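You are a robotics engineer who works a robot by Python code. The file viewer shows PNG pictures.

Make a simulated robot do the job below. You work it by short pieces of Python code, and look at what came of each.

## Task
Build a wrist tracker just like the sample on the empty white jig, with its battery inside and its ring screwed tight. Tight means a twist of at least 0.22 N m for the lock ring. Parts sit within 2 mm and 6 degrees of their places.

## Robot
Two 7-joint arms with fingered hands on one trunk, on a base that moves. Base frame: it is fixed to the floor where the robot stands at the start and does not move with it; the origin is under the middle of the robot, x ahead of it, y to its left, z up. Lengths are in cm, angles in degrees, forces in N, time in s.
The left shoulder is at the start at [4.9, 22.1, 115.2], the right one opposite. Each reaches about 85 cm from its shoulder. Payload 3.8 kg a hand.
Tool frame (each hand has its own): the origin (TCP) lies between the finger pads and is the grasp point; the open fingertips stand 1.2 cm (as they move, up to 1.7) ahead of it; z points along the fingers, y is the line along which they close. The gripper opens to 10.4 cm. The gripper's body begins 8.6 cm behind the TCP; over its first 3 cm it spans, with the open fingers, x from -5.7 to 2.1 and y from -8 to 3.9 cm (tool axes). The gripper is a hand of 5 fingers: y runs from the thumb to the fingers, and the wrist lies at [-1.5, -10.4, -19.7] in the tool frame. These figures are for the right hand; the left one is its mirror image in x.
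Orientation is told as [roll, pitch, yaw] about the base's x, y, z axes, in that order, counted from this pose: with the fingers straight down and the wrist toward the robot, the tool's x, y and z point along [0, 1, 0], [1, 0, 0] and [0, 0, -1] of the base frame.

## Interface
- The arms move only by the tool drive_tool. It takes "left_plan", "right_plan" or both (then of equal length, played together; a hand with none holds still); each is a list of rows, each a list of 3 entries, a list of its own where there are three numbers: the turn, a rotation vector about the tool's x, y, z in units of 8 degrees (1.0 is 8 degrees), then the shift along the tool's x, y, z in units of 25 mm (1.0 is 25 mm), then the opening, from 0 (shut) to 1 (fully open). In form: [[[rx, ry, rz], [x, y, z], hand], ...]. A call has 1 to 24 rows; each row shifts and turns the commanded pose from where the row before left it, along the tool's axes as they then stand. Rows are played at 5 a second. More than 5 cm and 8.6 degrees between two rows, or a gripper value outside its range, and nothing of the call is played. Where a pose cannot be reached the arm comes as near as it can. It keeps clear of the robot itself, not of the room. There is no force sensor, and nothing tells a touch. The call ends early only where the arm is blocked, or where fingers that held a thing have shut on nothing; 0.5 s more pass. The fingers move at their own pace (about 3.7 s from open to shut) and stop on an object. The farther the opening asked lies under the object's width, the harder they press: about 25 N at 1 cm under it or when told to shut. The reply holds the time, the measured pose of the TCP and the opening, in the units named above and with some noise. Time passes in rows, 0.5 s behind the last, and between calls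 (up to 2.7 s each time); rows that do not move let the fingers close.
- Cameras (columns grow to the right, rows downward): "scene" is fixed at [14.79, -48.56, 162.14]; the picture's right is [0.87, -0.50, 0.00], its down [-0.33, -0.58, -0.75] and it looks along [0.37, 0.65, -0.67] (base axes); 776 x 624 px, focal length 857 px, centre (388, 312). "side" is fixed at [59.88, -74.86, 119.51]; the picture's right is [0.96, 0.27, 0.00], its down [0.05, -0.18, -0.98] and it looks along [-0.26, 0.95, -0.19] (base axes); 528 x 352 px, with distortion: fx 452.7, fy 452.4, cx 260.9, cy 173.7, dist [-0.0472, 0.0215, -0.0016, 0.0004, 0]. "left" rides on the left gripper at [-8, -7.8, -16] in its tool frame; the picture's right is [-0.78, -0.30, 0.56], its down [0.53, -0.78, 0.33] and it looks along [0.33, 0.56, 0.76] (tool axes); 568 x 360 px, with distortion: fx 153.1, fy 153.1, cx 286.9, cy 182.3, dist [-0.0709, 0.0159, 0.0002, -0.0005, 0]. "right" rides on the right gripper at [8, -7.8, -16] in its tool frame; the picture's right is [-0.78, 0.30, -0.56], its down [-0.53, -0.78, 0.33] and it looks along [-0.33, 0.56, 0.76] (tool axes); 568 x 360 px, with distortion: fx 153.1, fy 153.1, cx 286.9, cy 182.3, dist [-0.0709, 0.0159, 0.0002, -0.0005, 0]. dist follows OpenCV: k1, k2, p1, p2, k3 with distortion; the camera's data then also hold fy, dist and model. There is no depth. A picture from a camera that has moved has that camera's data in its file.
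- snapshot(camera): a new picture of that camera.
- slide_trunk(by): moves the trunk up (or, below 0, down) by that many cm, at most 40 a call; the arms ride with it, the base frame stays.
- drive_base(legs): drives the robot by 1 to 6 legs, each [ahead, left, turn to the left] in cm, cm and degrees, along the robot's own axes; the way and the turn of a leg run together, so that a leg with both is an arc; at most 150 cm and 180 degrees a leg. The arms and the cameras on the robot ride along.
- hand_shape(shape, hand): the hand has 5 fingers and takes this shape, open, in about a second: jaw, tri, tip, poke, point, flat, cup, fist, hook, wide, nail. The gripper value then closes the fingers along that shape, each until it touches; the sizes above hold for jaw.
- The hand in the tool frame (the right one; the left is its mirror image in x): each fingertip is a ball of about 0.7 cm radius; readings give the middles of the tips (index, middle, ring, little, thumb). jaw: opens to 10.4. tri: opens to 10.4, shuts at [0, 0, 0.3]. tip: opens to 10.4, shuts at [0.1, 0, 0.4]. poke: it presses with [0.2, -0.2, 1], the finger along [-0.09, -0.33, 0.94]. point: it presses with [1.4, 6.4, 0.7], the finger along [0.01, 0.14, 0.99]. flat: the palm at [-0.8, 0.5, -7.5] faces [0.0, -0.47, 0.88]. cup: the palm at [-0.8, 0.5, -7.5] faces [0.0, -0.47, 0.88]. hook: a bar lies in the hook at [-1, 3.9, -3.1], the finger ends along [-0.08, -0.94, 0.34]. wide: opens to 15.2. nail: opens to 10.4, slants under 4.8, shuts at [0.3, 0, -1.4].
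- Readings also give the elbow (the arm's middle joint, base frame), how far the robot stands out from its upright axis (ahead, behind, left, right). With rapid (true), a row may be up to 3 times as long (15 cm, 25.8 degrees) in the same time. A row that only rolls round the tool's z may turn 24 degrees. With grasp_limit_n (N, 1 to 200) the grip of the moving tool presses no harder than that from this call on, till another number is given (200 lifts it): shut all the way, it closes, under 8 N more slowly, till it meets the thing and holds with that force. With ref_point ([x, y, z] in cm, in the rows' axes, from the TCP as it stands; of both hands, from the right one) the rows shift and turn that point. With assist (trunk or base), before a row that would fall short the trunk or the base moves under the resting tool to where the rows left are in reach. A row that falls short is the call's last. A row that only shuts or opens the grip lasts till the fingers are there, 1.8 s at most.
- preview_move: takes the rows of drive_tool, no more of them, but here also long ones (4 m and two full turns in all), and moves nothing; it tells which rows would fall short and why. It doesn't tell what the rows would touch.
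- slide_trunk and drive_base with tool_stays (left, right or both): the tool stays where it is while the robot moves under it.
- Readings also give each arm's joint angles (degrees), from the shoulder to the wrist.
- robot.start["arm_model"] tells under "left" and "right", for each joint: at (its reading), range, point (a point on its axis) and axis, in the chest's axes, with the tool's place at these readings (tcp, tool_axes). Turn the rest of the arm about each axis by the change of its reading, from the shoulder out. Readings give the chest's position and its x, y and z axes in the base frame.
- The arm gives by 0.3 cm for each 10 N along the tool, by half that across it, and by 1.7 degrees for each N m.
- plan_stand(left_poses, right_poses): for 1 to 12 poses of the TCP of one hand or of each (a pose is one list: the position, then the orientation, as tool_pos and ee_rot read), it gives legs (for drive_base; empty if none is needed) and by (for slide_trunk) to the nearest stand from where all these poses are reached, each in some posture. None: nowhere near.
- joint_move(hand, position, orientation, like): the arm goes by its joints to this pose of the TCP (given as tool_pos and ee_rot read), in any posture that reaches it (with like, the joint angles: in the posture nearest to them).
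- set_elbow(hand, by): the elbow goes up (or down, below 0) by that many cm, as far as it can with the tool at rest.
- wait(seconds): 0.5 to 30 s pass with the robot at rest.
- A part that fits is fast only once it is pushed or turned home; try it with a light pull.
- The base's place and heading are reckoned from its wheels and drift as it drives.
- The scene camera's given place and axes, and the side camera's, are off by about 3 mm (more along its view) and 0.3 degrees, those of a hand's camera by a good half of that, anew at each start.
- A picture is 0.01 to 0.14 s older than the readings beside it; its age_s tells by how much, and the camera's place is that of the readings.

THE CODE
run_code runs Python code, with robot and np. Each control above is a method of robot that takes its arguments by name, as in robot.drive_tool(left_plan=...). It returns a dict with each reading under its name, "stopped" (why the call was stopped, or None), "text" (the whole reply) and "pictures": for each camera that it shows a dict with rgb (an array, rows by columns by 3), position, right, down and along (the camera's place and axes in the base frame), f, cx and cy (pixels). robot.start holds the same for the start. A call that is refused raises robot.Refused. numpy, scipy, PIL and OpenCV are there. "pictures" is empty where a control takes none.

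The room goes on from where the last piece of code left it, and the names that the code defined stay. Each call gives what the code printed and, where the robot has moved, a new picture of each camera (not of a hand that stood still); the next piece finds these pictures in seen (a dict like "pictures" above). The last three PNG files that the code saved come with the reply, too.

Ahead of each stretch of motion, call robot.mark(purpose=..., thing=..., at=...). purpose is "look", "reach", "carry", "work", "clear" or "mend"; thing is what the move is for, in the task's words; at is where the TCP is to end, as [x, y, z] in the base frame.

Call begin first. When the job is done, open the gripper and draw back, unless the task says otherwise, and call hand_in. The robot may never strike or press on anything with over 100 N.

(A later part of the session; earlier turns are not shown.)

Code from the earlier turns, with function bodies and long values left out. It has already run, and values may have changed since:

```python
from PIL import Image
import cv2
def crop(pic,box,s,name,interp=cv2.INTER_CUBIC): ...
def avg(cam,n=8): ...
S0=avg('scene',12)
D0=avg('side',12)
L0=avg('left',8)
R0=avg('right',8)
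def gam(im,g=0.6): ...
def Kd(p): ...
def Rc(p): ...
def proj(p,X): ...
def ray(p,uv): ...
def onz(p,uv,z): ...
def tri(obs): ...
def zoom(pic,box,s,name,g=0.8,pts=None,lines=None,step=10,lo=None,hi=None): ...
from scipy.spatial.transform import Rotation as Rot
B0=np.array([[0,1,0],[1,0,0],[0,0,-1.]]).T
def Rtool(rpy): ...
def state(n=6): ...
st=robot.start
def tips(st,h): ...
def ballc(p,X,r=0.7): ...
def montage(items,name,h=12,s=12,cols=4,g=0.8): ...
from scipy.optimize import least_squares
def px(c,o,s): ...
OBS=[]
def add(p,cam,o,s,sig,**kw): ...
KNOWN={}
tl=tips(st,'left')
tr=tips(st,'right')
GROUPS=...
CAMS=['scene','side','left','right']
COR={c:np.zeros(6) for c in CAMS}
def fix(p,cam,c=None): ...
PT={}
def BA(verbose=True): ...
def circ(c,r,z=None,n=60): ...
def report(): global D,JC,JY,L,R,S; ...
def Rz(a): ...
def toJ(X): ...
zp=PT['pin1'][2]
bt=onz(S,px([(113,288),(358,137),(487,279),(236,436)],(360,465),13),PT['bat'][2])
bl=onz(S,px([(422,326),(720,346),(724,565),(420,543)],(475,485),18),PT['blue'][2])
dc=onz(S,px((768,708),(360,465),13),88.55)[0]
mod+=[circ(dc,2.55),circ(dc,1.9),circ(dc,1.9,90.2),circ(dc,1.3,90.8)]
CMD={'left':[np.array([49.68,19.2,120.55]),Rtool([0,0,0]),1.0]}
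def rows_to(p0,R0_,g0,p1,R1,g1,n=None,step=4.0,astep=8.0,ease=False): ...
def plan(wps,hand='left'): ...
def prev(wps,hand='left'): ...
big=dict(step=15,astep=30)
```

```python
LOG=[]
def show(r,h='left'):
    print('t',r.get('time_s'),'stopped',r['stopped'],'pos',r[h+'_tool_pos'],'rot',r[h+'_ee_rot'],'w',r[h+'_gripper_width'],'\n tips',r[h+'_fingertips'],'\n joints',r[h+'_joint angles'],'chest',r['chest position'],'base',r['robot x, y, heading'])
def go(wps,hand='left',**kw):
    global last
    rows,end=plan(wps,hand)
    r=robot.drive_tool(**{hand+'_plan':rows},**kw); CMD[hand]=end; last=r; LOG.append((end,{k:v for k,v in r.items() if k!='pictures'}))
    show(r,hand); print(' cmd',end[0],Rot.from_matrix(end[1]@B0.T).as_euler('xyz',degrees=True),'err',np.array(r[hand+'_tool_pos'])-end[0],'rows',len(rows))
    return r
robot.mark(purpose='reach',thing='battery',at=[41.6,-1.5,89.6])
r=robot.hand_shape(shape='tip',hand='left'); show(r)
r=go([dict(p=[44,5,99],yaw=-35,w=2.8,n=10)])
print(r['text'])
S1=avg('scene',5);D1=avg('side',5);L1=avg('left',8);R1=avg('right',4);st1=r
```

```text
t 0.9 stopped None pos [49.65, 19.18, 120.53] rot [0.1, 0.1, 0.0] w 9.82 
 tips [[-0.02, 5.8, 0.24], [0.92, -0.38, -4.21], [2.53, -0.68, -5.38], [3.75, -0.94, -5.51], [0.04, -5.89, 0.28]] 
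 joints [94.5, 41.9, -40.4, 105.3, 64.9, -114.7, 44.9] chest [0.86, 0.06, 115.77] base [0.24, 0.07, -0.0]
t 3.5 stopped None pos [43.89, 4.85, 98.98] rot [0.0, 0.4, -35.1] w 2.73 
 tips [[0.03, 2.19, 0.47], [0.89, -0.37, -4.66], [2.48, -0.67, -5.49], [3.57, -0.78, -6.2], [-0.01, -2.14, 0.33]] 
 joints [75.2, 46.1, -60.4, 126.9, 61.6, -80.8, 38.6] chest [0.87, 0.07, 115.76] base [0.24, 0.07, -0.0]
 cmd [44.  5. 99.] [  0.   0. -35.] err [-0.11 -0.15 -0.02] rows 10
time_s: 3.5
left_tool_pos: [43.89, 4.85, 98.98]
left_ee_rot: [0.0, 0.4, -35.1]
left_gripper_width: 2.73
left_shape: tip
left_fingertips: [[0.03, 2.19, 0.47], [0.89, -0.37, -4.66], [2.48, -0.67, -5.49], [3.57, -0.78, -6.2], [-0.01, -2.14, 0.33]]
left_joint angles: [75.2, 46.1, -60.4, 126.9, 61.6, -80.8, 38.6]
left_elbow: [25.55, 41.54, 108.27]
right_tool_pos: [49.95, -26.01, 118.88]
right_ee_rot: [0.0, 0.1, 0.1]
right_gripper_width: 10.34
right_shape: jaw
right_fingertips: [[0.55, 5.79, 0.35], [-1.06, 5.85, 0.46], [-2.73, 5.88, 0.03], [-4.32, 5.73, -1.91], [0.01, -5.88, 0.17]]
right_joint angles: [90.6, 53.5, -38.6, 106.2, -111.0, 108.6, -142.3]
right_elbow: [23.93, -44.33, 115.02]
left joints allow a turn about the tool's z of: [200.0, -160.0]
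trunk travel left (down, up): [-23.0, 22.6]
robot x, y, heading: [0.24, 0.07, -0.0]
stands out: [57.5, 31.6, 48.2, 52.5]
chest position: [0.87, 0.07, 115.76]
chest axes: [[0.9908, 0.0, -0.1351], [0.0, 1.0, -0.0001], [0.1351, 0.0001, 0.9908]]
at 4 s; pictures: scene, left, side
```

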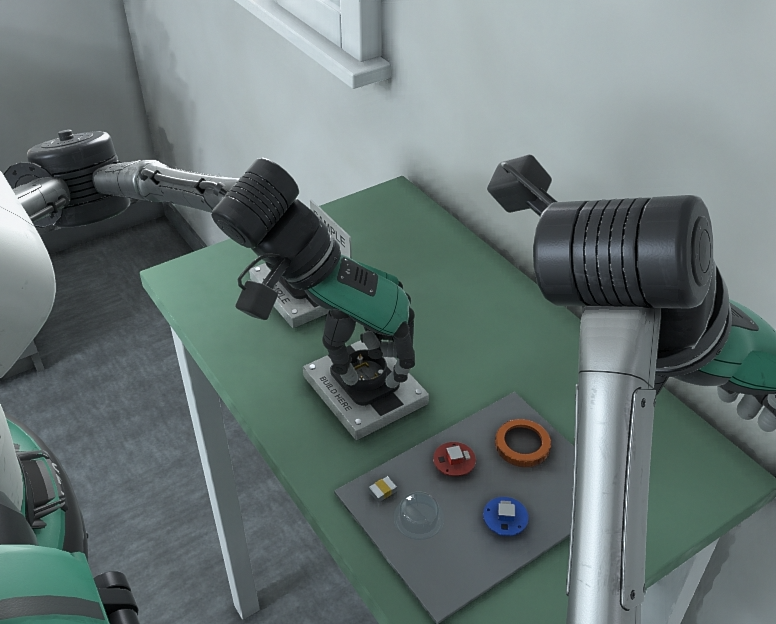

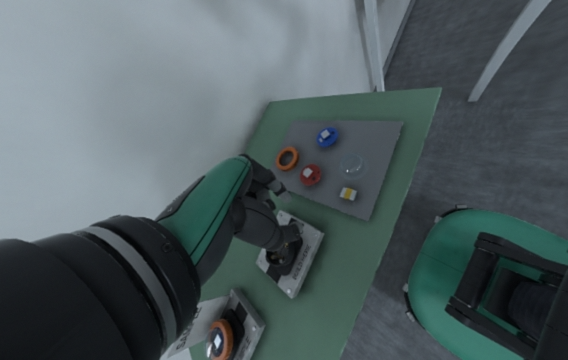

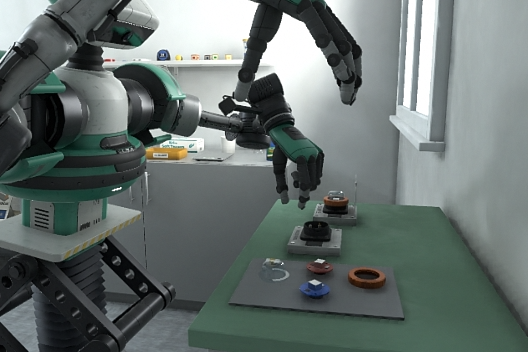

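```python
# tool pose from the hand camera's data (finer than the rounded readings)
Rt0=Rtool(st['left_ee_rot'])
print((L0['position']-np.array(st['left_tool_pos']))@Rt0, (Rc(L0)@Rt0).round(4).tolist())
Rt1=Rtool(st1['left_ee_rot'])
print((L1['position']-np.array(st1['left_tool_pos']))@Rt1, (Rc(L1)@Rt1).round(4).tolist())
for i in range(3):
    p=robot.snapshot(camera='left')['pictures']['left']; print(p['position'],p['along'].tolist())
print(st1['pictures'].keys())
def tipl(p,st,idx=(0,4)): return [ballc(p,X) for X in tips(st,'left')[list(idx)]]
a,b,c=fix(S1,'scene'),fix(D1,'side'),fix(L1,'left')
zoom(a,(315,310,425,400),11,'a.png',g=.6,lines=tipl(a,st1))
zoom(b,(265,160,335,220),16,'b.png',g=.6,lines=tipl(b,st1))
zoom(c,(190,110,410,360),5,'c.png',g=.6,lines=tipl(c,st1),pts=proj(c,[PT[k] for k in PT if k[:2] not in('l_','r_')]))
```

```text
[ -8.09  -8.01 -16.14] [[-0.7771, -0.2946, 0.5563], [0.5336, -0.777, 0.334], [0.3338, 0.5564, 0.7609]]
[ -8.16  -7.77 -16.14] [[-0.7756, -0.2929, 0.5591], [0.5344, -0.7761, 0.3348], [0.3359, 0.5585, 0.7585]]
[ 32.93   2.58 115.17] [0.6457, -0.0433, -0.7623]
[ 32.93   2.58 115.17] [0.6457, -0.0433, -0.7623]
[ 32.93   2.58 115.17] [0.6457, -0.0433, -0.7623]
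dict_keys([])
at 4 s; pictures: a.png, b.png, c.png
```

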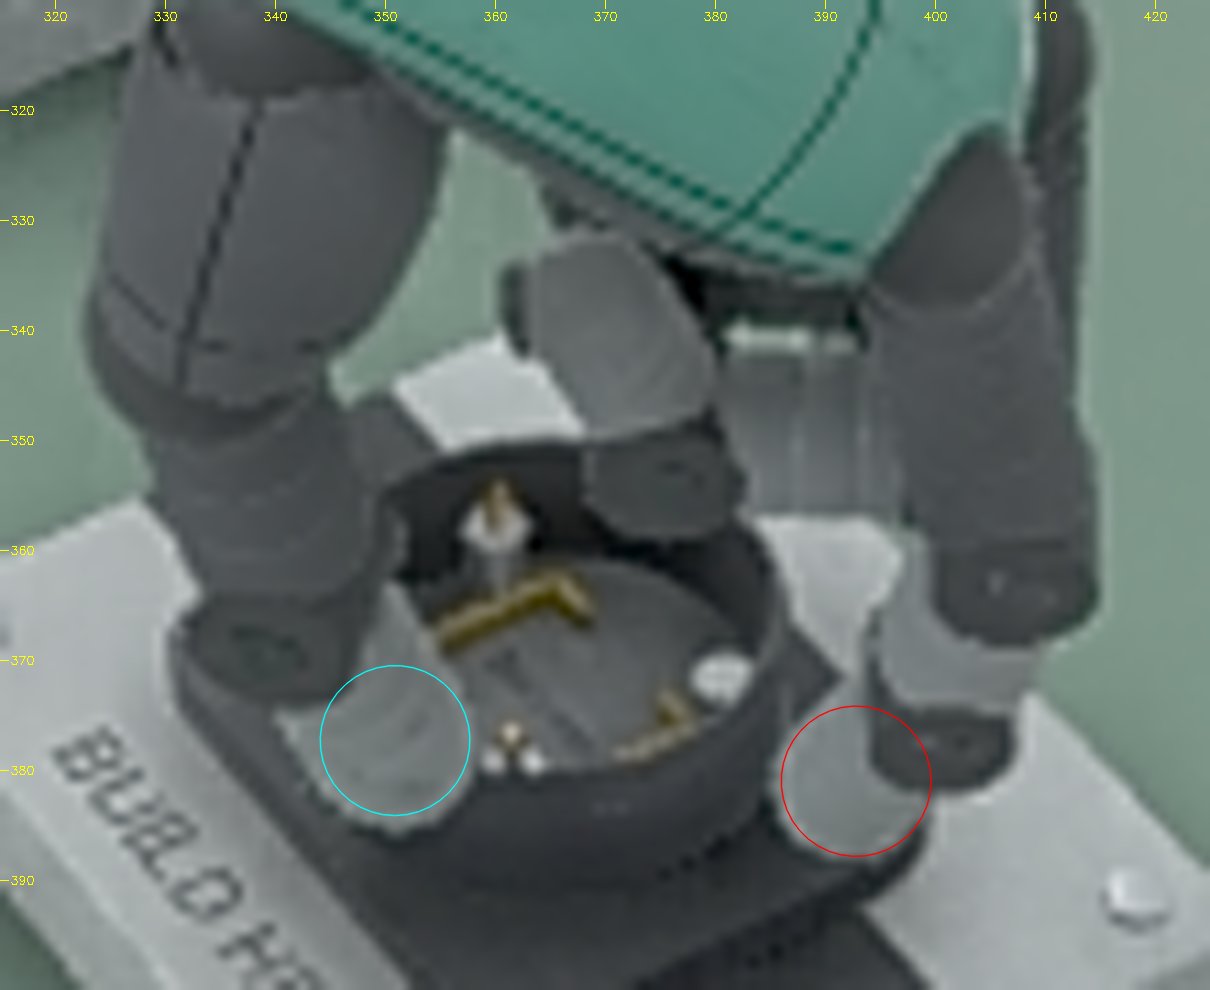

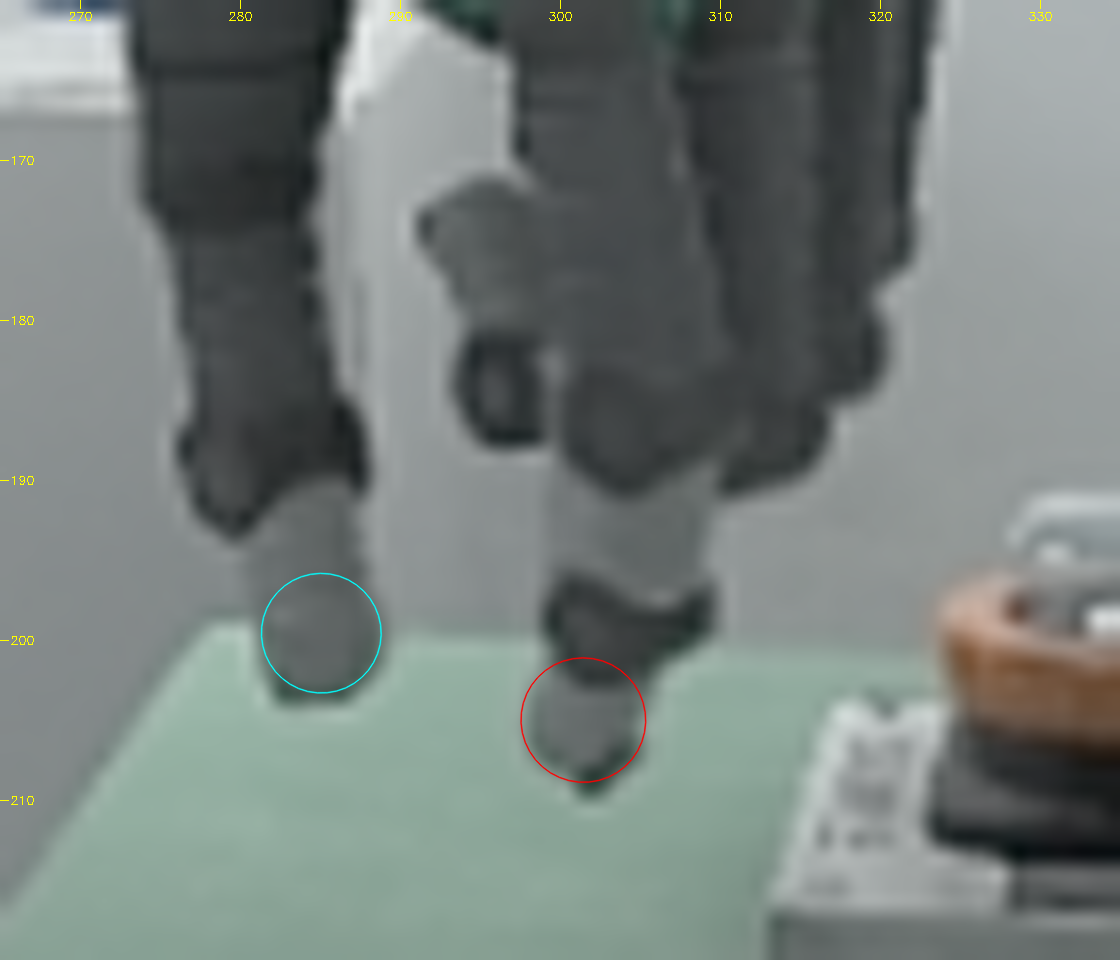

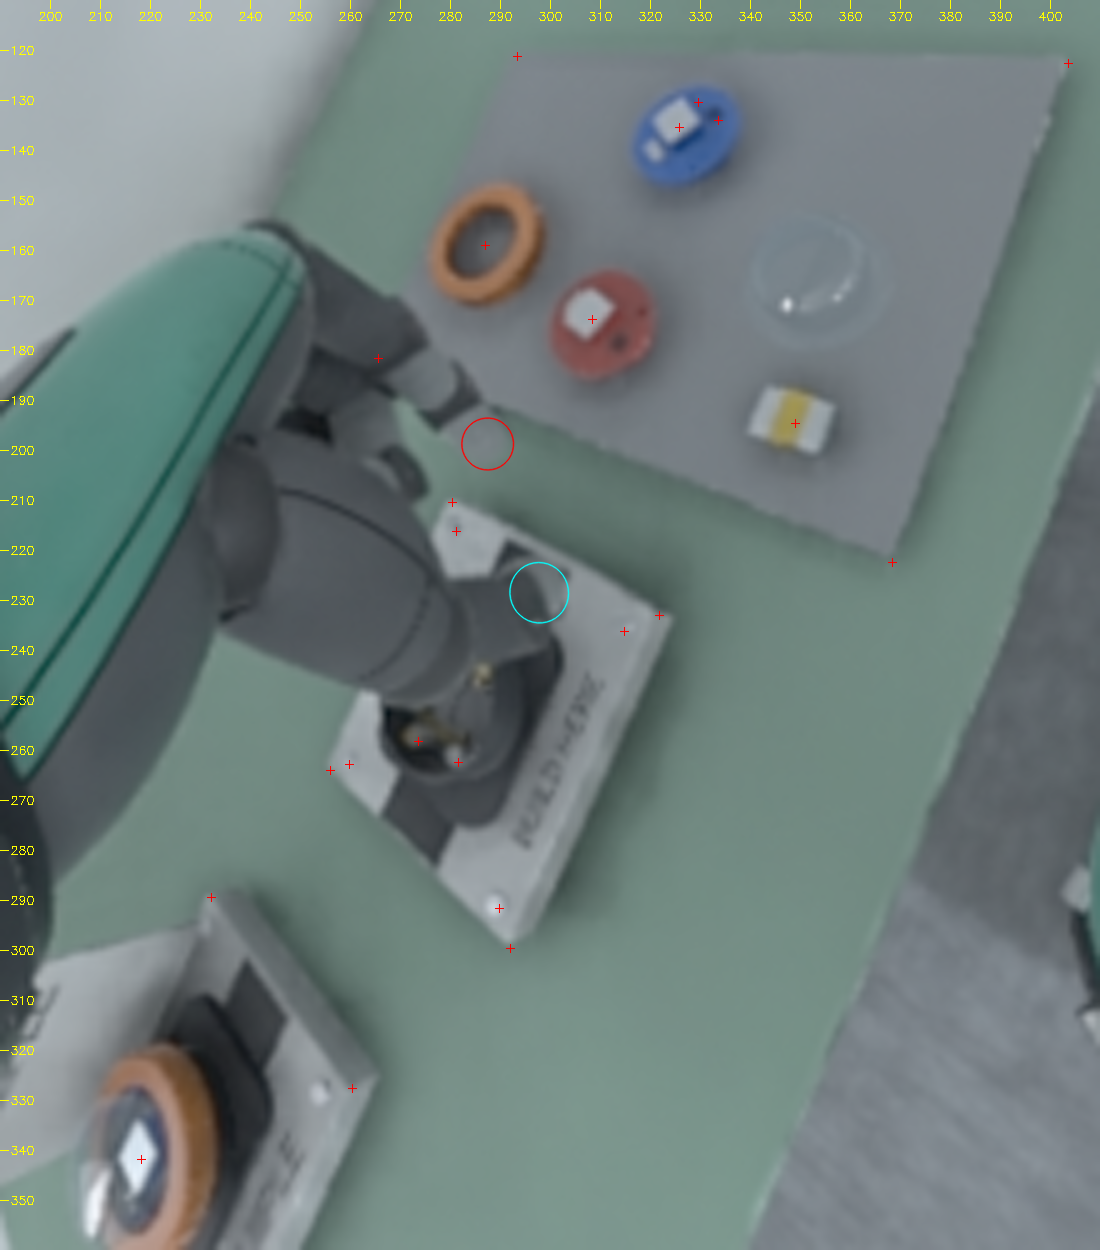

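```python
CT=(L0['position']-np.array(st['left_tool_pos']))@Rt0; CR=Rc(L0)@Rt0
def toolfromcam(p):
    Rt=Rc(p).T@CR; return p['position']-Rt@CT,Rt
def rpy(Rt): return Rot.from_matrix(Rt@B0.T).as_euler('xyz',degrees=True)
p,Rt=toolfromcam(L1); print(p,rpy(Rt))
print(seen['left']['position'],seen['left']['along'].tolist(),seen['left']['age_s'])
L1b=avg('left',8); print(L1b['position'],L1b['along'].tolist(),L1b['age_s'])
p,Rt=toolfromcam(L1b); print(p,rpy(Rt))
S1b=avg('scene',5);D1b=avg('side',5)
def shift(a,b,box):
    x0,y0,x1,y1=box
    A=a[y0:y1,x0:x1].mean(2).astype(np.float32);B=b[y0:y1,x0:x1].mean(2).astype(np.float32)
    return cv2.findTransformECC(A,B,np.eye(2,3,dtype=np.float32),cv2.MOTION_TRANSLATION,(3,100,1e-6),None,3)[1][:,2]
print([shift(L1b['rgb'],im,(290,115,400,220)) for im in L1['all']])
print([shift(S1b['rgb'],im,(230,220,420,340)) for im in S1['all']])
print(shift(S0['rgb'],S1b['rgb'],(360,420,560,550)),shift(D0['rgb'],D1b['rgb'],(250,240,400,310)),shift(R0['rgb'],R1['rgb'],(110,140,200,220)),R1['position'],R0['position'])
c=fix(L1b,'left')
zoom(c,(250,112,410,305),7,'c.png',g=.6,pts=proj(c,[PT[k] for k in PT if k[:2] not in('l_','r_')]))
```

```text
[44.1   4.67 99.02] [  0.15   0.24 -35.09]
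[ 32.93   2.58 115.17] [0.6457, -0.0433, -0.7623] 0.027
[ 32.93   2.58 115.17] [0.6457, -0.0433, -0.7623] 0.027
[44.1   4.67 99.02] [  0.15   0.24 -35.09]
[array([ 0., -0.], dtype=float32), array([0., 0.], dtype=float32), array([0.01, 0.01], dtype=float32), array([ 0., -0.], dtype=float32), array([-0.,  0.], dtype=float32), array([-0.  ,  0.01], dtype=float32), array([-0., -0.], dtype=float32), array([0., 0.], dtype=float32)]
[array([-0.,  0.], dtype=float32), array([0., 0.], dtype=float32), array([ 0., -0.], dtype=float32), array([ 0., -0.], dtype=float32), array([ 0., -0.], dtype=float32)]
[-0.04  0.01] [-0.04  0.02] [ 0.02 -0.04] [ 42.15 -17.97 134.91] [ 42.16 -17.99 134.91]
at 4 s; pictures: c.png
```

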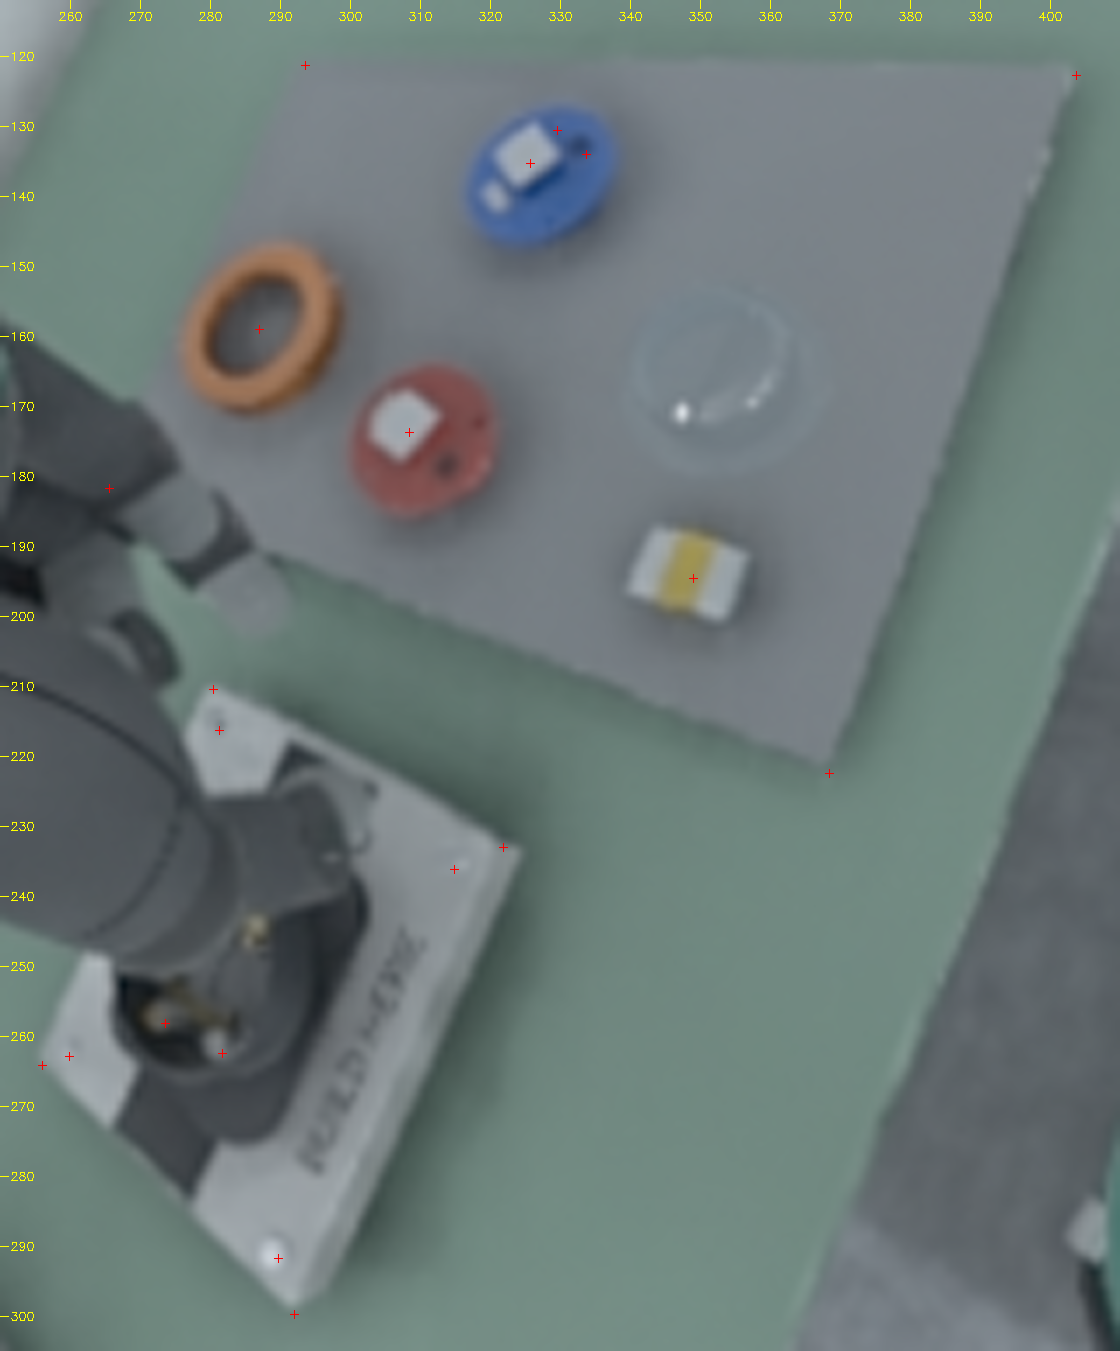

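```python
add(L1b,'left',(250,112),7,.3,blue=(527,155),red=(404,424),ring=(256,324),bat=(688,573),bchip=(581,146),sNW=(273,1252),post1=(218,1042))
add(L1b,'left',(250,112),7,.5,mSW=(1073,66),mNW=(828,767),sSW=(455,860),sSE=(219,723),jNW=(293,1306),jNE=(40,1058),jSE=(213,682))
WOFF=np.array([0.19,0.1,-0.13])
def fix(p,cam,c=None):
    c=COR[cam] if c is None else c
    M=Rc(p); q=dict(p); q['position']=p['position']+c[:3]@M+WOFF
    M2=Rot.from_rotvec(np.radians(c[3:])).as_matrix()@M
    q['right'],q['down'],q['along']=M2
    return q
CT=(L0['position']+WOFF-np.array(st['left_tool_pos']))@Rt0
def toolfromcam(p):
    Rt=Rc(p).T@CR; return p['position']+WOFF-Rt@CT,Rt
p1,Rt=toolfromcam(L1b); print(CT,p1,rpy(Rt))
t1=p1+np.array(st1['left_fingertips'])@Rt.T
KNOWN.update(l_th1=t1[4],l_ix1=t1[0])
add(S1,'scene',(315,310),11,.5,l_th1=(394,749),l_ix1=(848,783))
add(D1,'side',(265,160),16,.5,l_th1=(322,637),l_ix1=(582,718))
add(L1b,'left',(250,112),7,.5,l_ix1=(256,600))
BA(); report()
```

```text
[ -7.99  -7.82 -16.01] [44.08  4.8  99.02] [  0.15   0.24 -35.09]
cost 34.97905695212952 145
scene [ 0.18 -0.1  -0.49  0.03 -0.18  0.1 ]
side [-0.05 -0.35  0.52  0.07  0.11  0.04]
left [ 0.04 -0.01  0.1  -0.06  0.03  0.01]
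right [ 0.21 -0.12  0.07  0.   -0.07 -0.1 ]
bat [41.76 -1.51 89.41] [0.06 0.07 0.1 ] [('le', (-0.1, -0.0)), ('ri', (0.3, -0.3)), ('sc', (-0.1, -0.1)), ('le', (0.1, -0.0))]
bchip [ 49.79 -11.9   89.67] [0.07 0.08 0.09] [('sc', (0.0, 0.0)), ('si', (0.1, -0.1)), ('le', (0.2, 0.2))]
blue [ 50.73 -10.82  90.57] [0.07 0.07 0.08] [('le', (0.2, -0.2)), ('ri', (0.2, 0.1)), ('sc', (0.0, -0.1)), ('si', (0.1, 0.0)), ('le', (0.0, 0.3))]
hole2 [ 51.13 -12.59  89.59] [0.07 0.08 0.1 ] [('sc', (-0.1, 0.1)), ('si', (0.2, -0.1))]
jNE [51.85 18.87 89.81] [0.08 0.1  0.09] [('sc', (-0.1, -0.1)), ('si', (-0.1, -0.2)), ('le', (0.5, -0.8)), ('le', (-0.2, 0.2))]
jNW [41.97 18.13 89.81] [0.07 0.09 0.09] [('sc', (-0.1, 0.1)), ('si', (-0.2, -0.2)), ('le', (0.0, -0.7)), ('le', (-0.4, 0.2))]
jSE [52.7   6.91 89.81] [0.07 0.08 0.09] [('sc', (0.1, -0.4)), ('si', (-0.3, 0.4)), ('le', (0.2, -0.3)), ('ri', (0.2, 0.4)), ('le', (-0.4, 0.2))]
jSW [42.8   6.22 89.81] [0.07 0.09 0.09] [('sc', (0.4, 0.4)), ('si', (0.2, 0.1)), ('le', (0.3, -0.5)), ('ri', (-1.9, -0.8))]
kNW [43.57 38.22 89.81] [0.1  0.15 0.09] [('sc', (0.0, -0.1)), ('le', (0.3, -0.1))]
kSE [54.32 27.09 89.81] [0.09 0.12 0.09] [('si', (-0.1, 0.4)), ('sc', (0.1, -0.1)), ('le', (-0.1, 0.2))]
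kSW [44.5  26.24 89.81] [0.08 0.12 0.09] [('si', (0.0, 0.2)), ('sc', (0.0, 0.4)), ('le', (-0.8, -0.0))]
l_ix0 [ 55.48  18.53 120.24] [0.05 0.06 0.05] [('sc', (-0.4, 0.0))]
l_ix1 [45.82  3.6  98.55] [0.05 0.05 0.05] [('sc', (0.5, -0.2)), ('si', (0.1, 0.2)), ('le', (0.2, 0.1))]
l_th0 [ 43.78  19.2  120.23] [0.05 0.06 0.05] [('sc', (-0.4, -0.5)), ('si', (0.2, -0.0))]
l_th1 [42.28  6.01 98.67] [0.05 0.05 0.05] [('sc', (0.2, -0.3)), ('si', (0.0, 0.1))]
mNE [62.2   3.23 88.53] [0.1  0.1  0.09] [('le', (-0.7, -0.6)), ('ri', (-0.1, -0.0)), ('sc', (-0.2, 0.7)), ('si', (0.1, -0.1))]
mNW [37.45  1.18 88.53] [0.06 0.07 0.09] [('le', (0.1, -0.2)), ('ri', (-0.3, 0.0)), ('sc', (0.1, 0.1)), ('si', (-0.0, -0.0)), ('le', (-0.3, -0.1))]
mSE [ 63.69 -14.51  88.53] [0.11 0.13 0.09] [('ri', (0.6, 0.4)), ('si', (-0.0, 0.0)), ('le', (-0.3, -0.0))]
mSW [ 38.93 -16.68  88.53] [0.07 0.09 0.09] [('ri', (0.4, 0.7)), ('sc', (-0.1, 0.0)), ('si', (0.2, -0.1)), ('le', (-0.1, 0.3))]
pin1 [47.69 14.33 91.66] [0.07 0.1  0.1 ] [('si', (0.0, -0.2)), ('sc', (0.0, 0.0))]
post1 [45.9  13.82 91.66] [0.07 0.09 0.1 ] [('si', (0.2, -0.2)), ('sc', (0.1, 0.2)), ('le', (-0.0, 0.4))]
r_th0 [ 44.11 -26.01 118.71] [0.06 0.06 0.05] [('si', (-0.7, 0.1))]
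red [50.2  -2.19 90.57] [0.06 0.07 0.08] [('le', (0.0, -0.3)), ('ri', (0.1, -0.2)), ('sc', (0.1, 0.0)), ('si', (0.0, -0.0)), ('le', (0.2, 0.3))]
ring [58.08 -3.81 89.71] [0.08 0.07 0.09] [('le', (-0.0, -0.1)), ('ri', (0.3, -0.2)), ('sc', (-0.1, -0.1)), ('si', (-0.2, 0.1)), ('le', (-0.0, 0.1))]
sNE [51.08 18.   89.94] [0.07 0.09 0.09] [('sc', (-0.0, 0.0)), ('si', (0.1, -0.6)), ('ri', (0.4, 0.3))]
sNW [42.91 17.42 89.94] [0.06 0.09 0.09] [('sc', (-0.1, -0.1)), ('si', (0.2, 0.0)), ('le', (0.1, 0.0))]
sSE [51.73  7.79 89.94] [0.07 0.08 0.09] [('sc', (-0.0, -0.0)), ('si', (-0.2, 0.1)), ('ri', (0.5, 0.1)), ('le', (-0.5, 0.2))]
sSW [43.55  7.26 89.94] [0.06 0.08 0.09] [('sc', (0.0, 0.1)), ('si', (-0.2, 0.3)), ('ri', (0.1, -0.2)), ('le', (-0.6, 0.3))]
schip [49.   32.75 92.8 ] [0.09 0.2  0.14] [('si', (-0.0, 0.0)), ('sc', (0.0, -0.0))]
tNW [31.07 47.41 87.95] [0.11 0.21 0.13] [('sc', (-0.2, -0.0)), ('si', (-0.2, 0.3)), ('le', (-0.1, -0.7))]
tSE [ 79.78 -21.35  87.95] [0.25 0.18 0.13] [('le', (-0.4, -0.3)), ('ri', (0.1, 0.7))]
tSW [ 35.85 -24.27  87.94] [0.1  0.14 0.13] [('si', (-0.4, -0.3)), ('ri', (0.2, -0.9))]
jig [47.32 12.57 89.88] 3.929413407896985
at 4 s; pictures: none, as the robot has not moved
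```

```python
L1f=fix(L1b,'left')
print(tri([(S,np.array([419,518.2])),(D,np.array([274,274.8]))]))
print(tri([(S,np.array([419,518.2])),(D,np.array([274,274.8])),(L1f,px((729,382),(250,112),7))]))
DC=tri([(S,np.array([419,518.2])),(D,np.array([274,274.8]))])[0]
def dome_model(c):
    return [circ(c,2.5),circ(c,1.9),circ(c,1.9,c[2]+1.4),circ(c,1.3,c[2]+2.2),circ(c,2.3,c[2]-0.4)]
m=dome_model(DC)
A=zoom(S,(385,480,455,550),8,None,lo=30,hi=160,g=1,lines=[proj(S,x) for x in m]);A0=zoom(S,(385,480,455,550),8,None,lo=30,hi=160,g=1)
B=zoom(D,(254,250,294,290),14,None,lo=30,hi=160,g=1,lines=[proj(D,x) for x in m]);B_=zoom(D,(254,250,294,290),14,None,lo=30,hi=160,g=1)
C=zoom(L1f,(334,146,374,186),14,None,lo=40,hi=120,g=1,lines=[proj(L1f,x) for x in m]);C_=zoom(L1f,(334,146,374,186),14,None,lo=40,hi=120,g=1)
Image.fromarray(np.vstack([np.hstack([A,B,C]),np.hstack([A0,B_,C_])])).save('a.png')
# finger joints (near end caps) in the tool frame
a,b=fix(S1,'scene'),fix(D1,'side')
for n,u,v in [('th_ip',(265,640),(212,470)),('ix_dip',(942,738),(565,620)),('ix_pip',(1015,583),(600,425))]:
    X,e=tri([(a,px(u,(315,310),11)),(b,px(v,(265,160),16))]); print(n,(X-p1)@Rt,e)
R1f=fix(R1,'right')
zoom(R1f,(0,90,130,230),8,'b.png',g=.6,lines=[ballc(R1f,t1[0]),ballc(R1f,t1[4])])
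```

```text
(array([43.22, -6.4 , 89.02]), [array([ 0.2, -0.5]), array([-0.3,  0.2])])
(array([43.18, -6.44, 89.03]), [array([ 0.1, -0.1]), array([-0.6,  0.2]), array([-0.5, -0. ])])
th_ip [-0.76 -3.27 -1.6 ] [array([-0.3,  0.5]), array([ 0.2, -0.2])]
ix_dip [-0.99  2.94 -1.11] [array([-0.6,  1. ]), array([ 0.5, -0.4])]
ix_pip [-1.19  3.59 -3.44] [array([-0.4,  0.7]), array([ 0.4, -0.3])]
at 4 s; pictures: a.png, b.png
```

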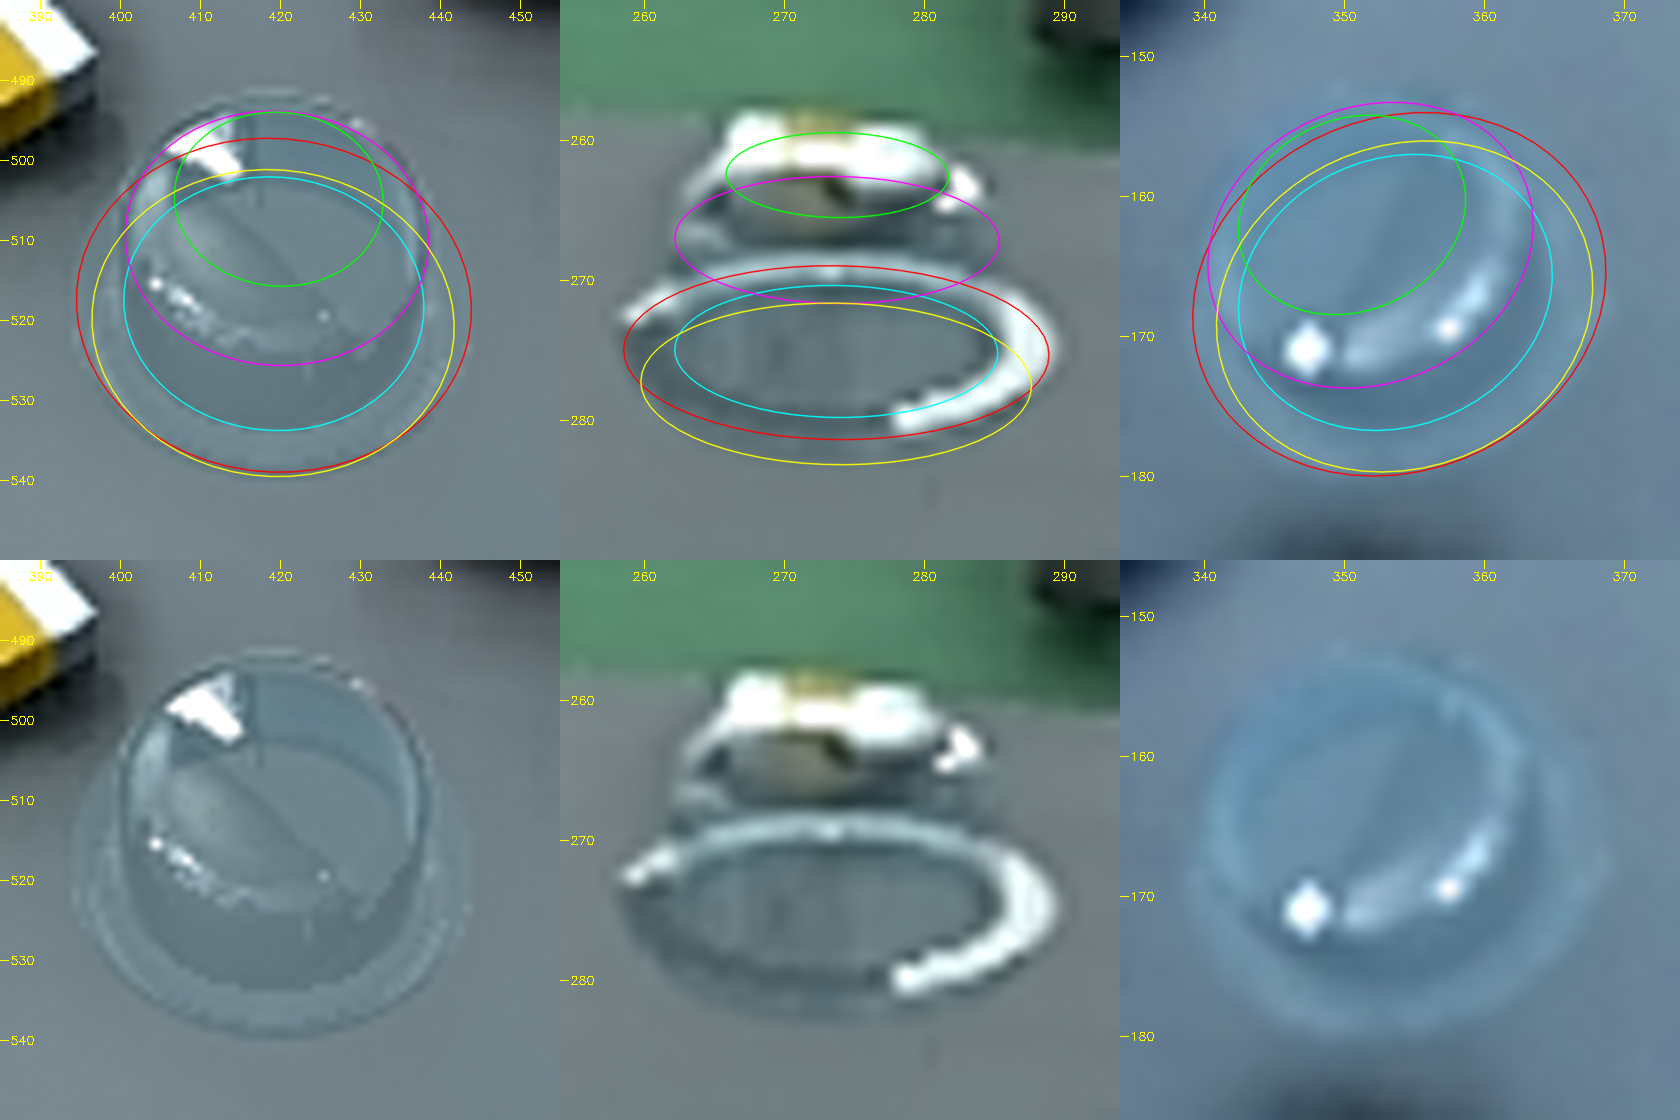

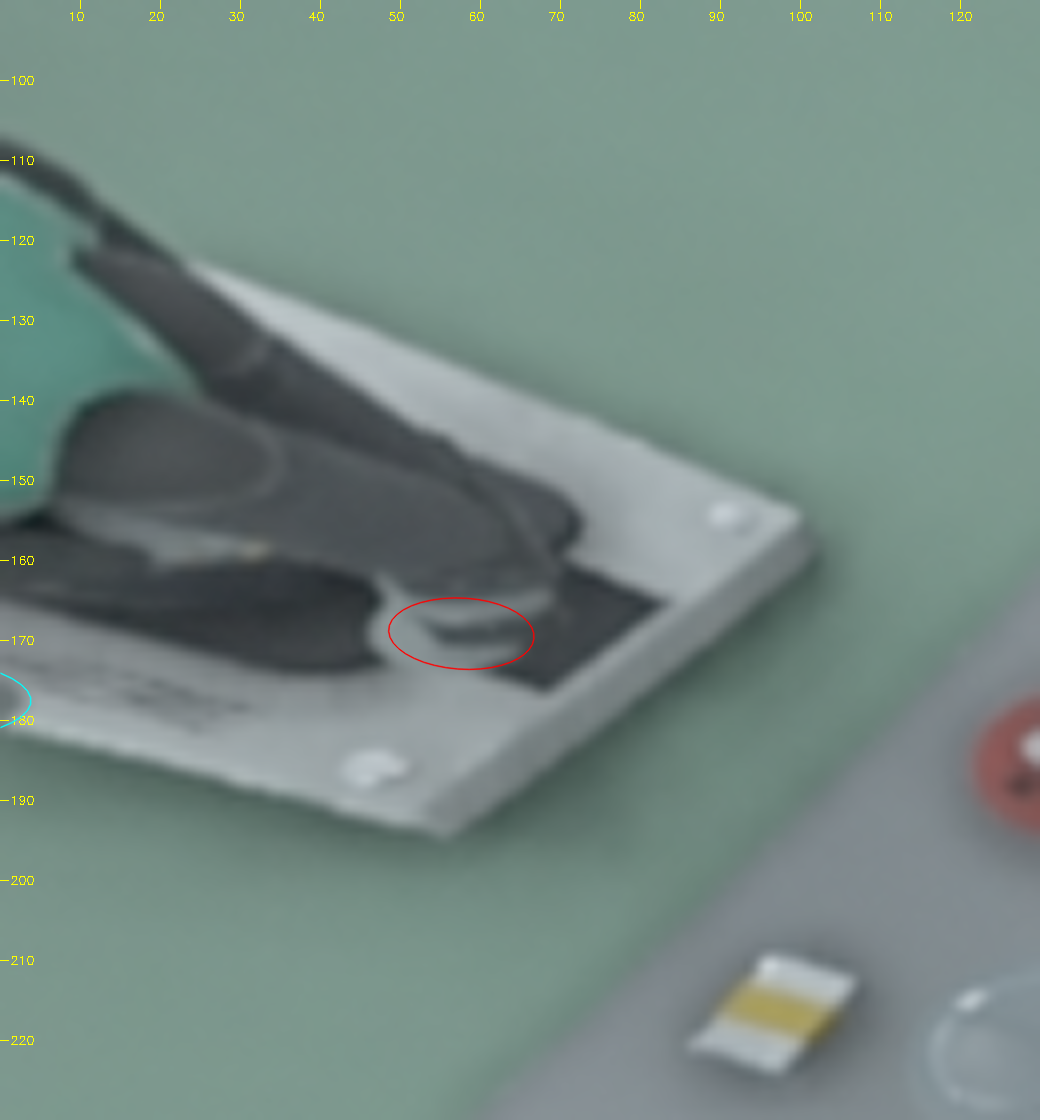

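```python
def look(n=5,right=False):
    global Sx,Dx,Lx,Rx,Sr,Dr,Lr,Rr,TP,TR,TIPS
    Sr,Dr,Lr=avg('scene',n),avg('side',n),avg('left',n)
    Sx,Dx,Lx=fix(Sr,'scene'),fix(Dr,'side'),fix(Lr,'left')
    if right: Rr=avg('right',n); Rx=fix(Rr,'right')
    TP,TR=toolfromcam(Lr); TIPS=TP+np.array(last['left_fingertips'])@TR.T
    print('tool(cam)',TP,rpy(TR))
def box(c,lx,ly,yaw,z0,z1,Rm=None):
    q=np.array([[1,1],[1,-1],[-1,-1],[-1,1],[1,1]])*[lx/2,ly/2]
    Rm=Rz(yaw) if Rm is None else Rm
    top=np.c_[q,np.zeros(5)]@Rm.T+[c[0],c[1],z1]; bot=np.c_[q,np.full(5,z0-z1)]@Rm.T+[c[0],c[1],z1]
    return [top,bot]
def views(X,mod=(),half=(35,20,35),idx=(0,4),g=.6,names=('a.png','b.png','c.png'),cams=None,size=1000):
    for p,h,nm in zip(cams or (Sx,Dx,Lx),half,names):
        c=proj(p,X)[0].round(); s=size//(2*h)
        print(nm,'origin',c-h,'scale',s)
        zoom(p,(c[0]-h,c[1]-h,c[0]+h,c[1]+h),s,nm,g=g,lines=[proj(p,m) for m in mod]+[ballc(p,TIPS[i]) for i in idx])
BAT=PT['bat'].copy(); ty=Rtool([0,0,-83.3])[:,1]
r=go([dict(p=[BAT[0]-0.03,BAT[1]+0.4,93],yaw=-83.3,w=2.4,n=7),dict(p=np.r_[BAT[:2],91.2]-0.2*ty,n=2)])
look()
views(BAT+[0,0,.5],box(BAT,2.45,1.7,6.7,88.55,89.41)+[circ(DC,2.55)])
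```

```text
t 5.8 stopped None pos [41.64, -1.34, 91.23] rot [0.0, 0.2, -83.3] w 2.21 
 tips [[0.04, 1.89, 0.46], [0.89, -0.37, -4.66], [2.48, -0.67, -5.49], [3.7, -0.89, -6.17], [-0.01, -1.93, 0.31]] 
 joints [68.1, 37.6, -65.0, 112.8, 80.4, -68.3, -16.4] chest [0.88, 0.04, 115.76] base [0.24, 0.07, -0.0]
 cmd [41.74 -1.31 91.2 ] [  0.    0.  -83.3] err [-0.1  -0.03  0.03] rows 9
tool(cam) [41.71 -1.38 91.19] [  0.17   0.29 -83.44]
a.png origin [348. 449.] scale 14
b.png origin [252. 238.] scale 25
c.png origin [260. 177.] scale 14
at 6 s; pictures: scene, left, side, a.png, b.png, c.png
```

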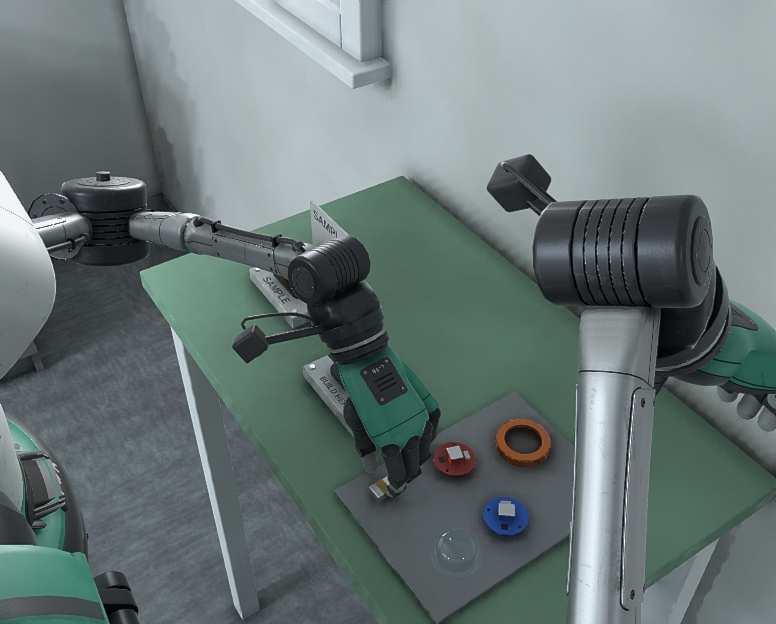

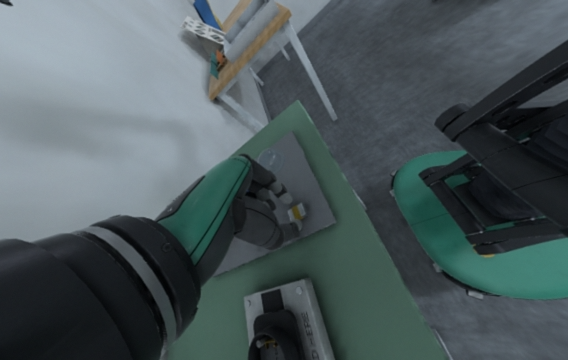

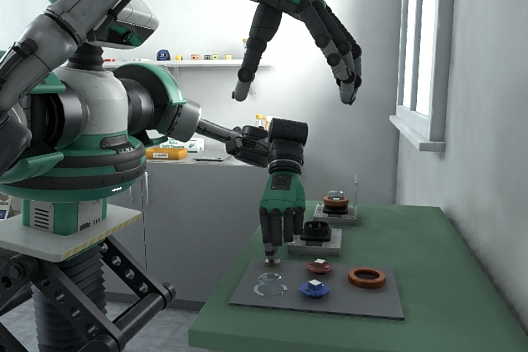

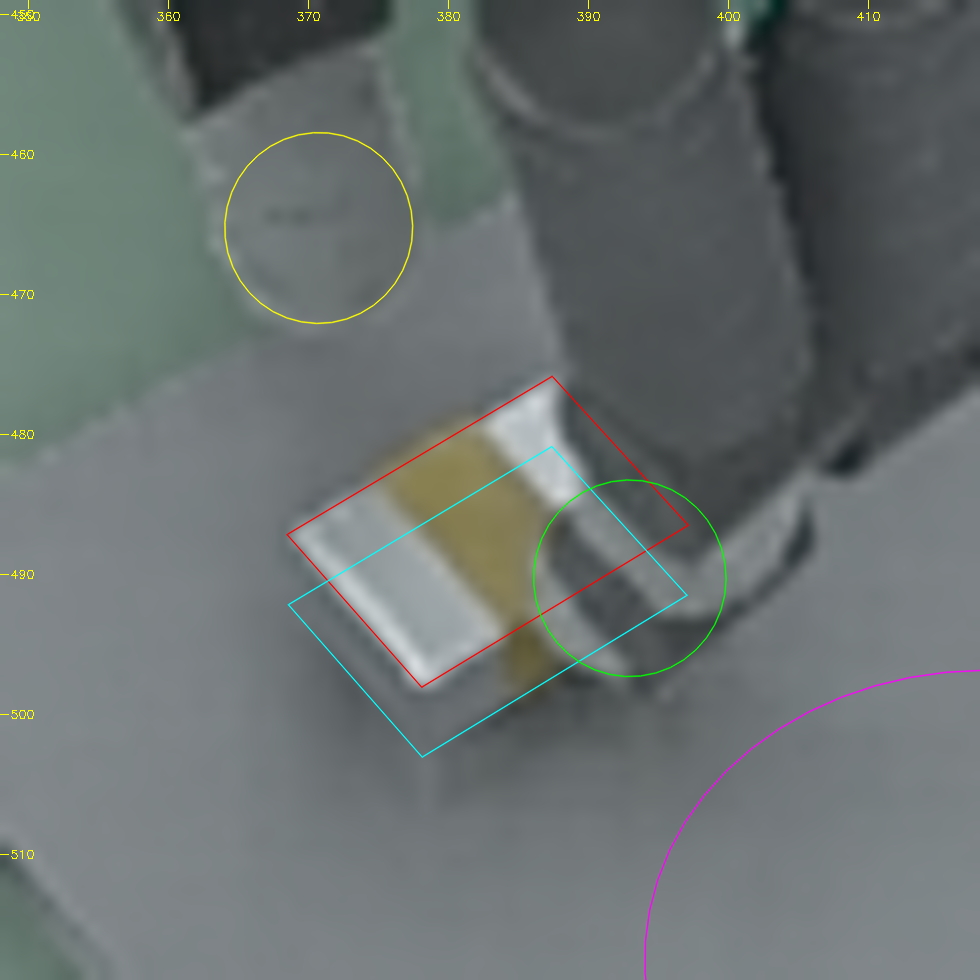

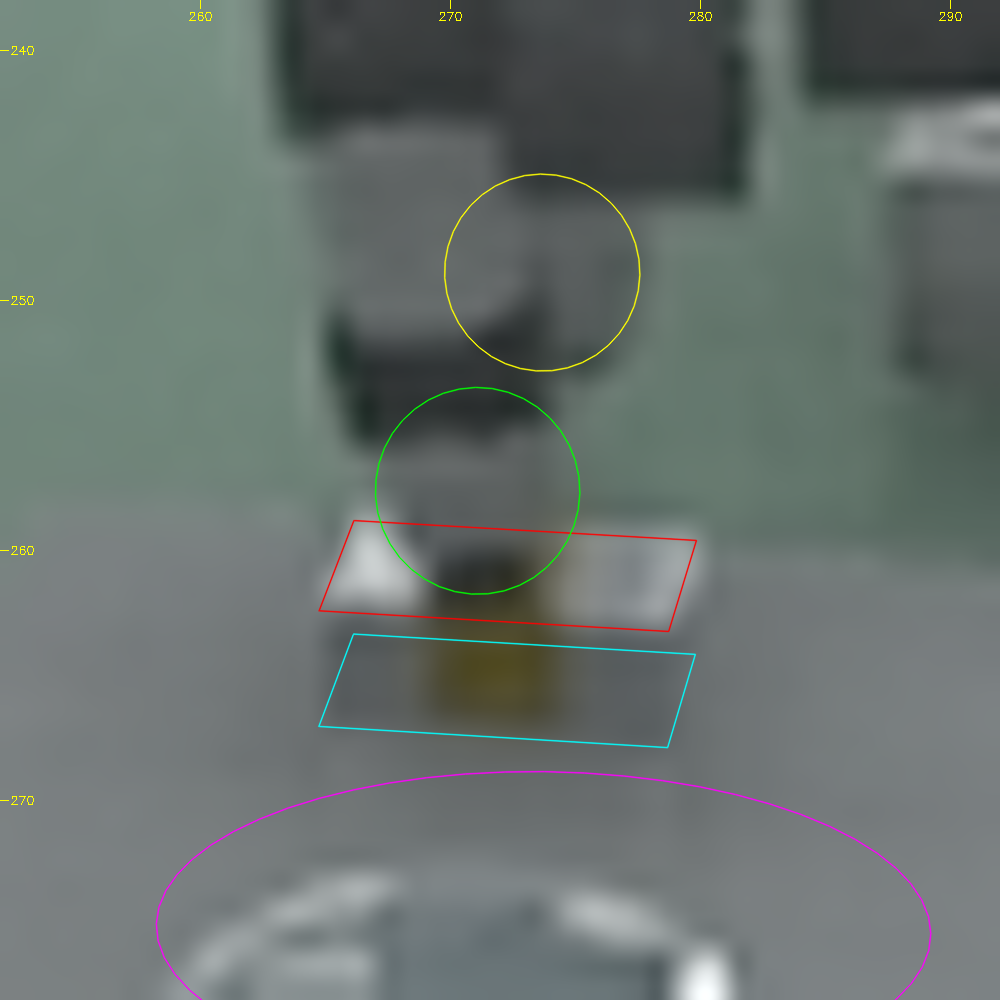

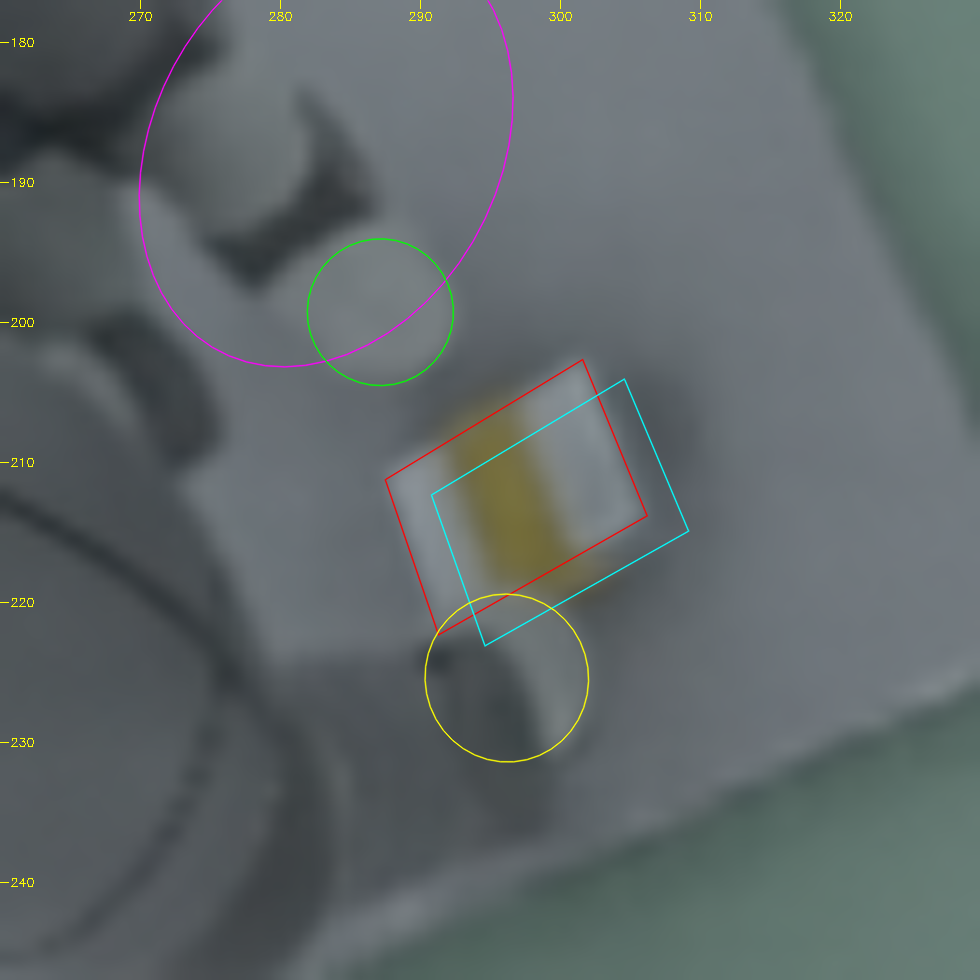

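```python
S2,D2,L2,TIPS2=Sr,Dr,Lr,TIPS.copy()
r=go([dict(p=[41.77,-1.46,89.74],n=3),dict(n=1)])
r=go([dict(w=0,n=2)],grasp_limit_n=6)
look()
views(BAT+[0,0,.5],box(BAT,2.45,1.7,6.7,88.6,89.41))
```

```text
t 6.7 stopped None pos [41.59, -1.54, 89.87] rot [0.0, 0.1, -83.3] w 2.21 
 tips [[0.04, 1.89, 0.46], [0.89, -0.37, -4.66], [2.48, -0.67, -5.49], [3.7, -0.89, -6.17], [-0.01, -1.93, 0.31]] 
 joints [66.9, 37.3, -65.8, 112.0, 79.1, -67.0, -17.1] chest [0.86, 0.06, 115.76] base [0.24, 0.07, -0.0]
 cmd [41.77 -1.46 89.74] [  0.    0.  -83.3] err [-0.18 -0.08  0.13] rows 4
t 8.0 stopped None pos [41.75, -1.49, 89.69] rot [0.0, 0.2, -83.3] w 1.5 
 tips [[-0.08, 1.16, 0.26], [0.8, -0.4, -5.17], [2.51, -0.73, -6.14], [3.61, -0.83, -6.68], [0.01, -1.55, 0.35]] 
 joints [66.8, 37.3, -65.8, 112.0, 79.1, -67.0, -17.2] chest [0.87, 0.06, 115.76] base [0.24, 0.07, -0.0]
 cmd [41.77 -1.46 89.74] [  0.    0.  -83.3] err [-0.02 -0.03 -0.05] rows 2
tool(cam) [41.88 -1.45 89.69] [  0.16   0.17 -83.29]
a.png origin [348. 449.] scale 14
b.png origin [252. 238.] scale 25
c.png origin [255. 175.] scale 14
at 8 s; pictures: scene, left, side, a.png, b.png, c.png
```

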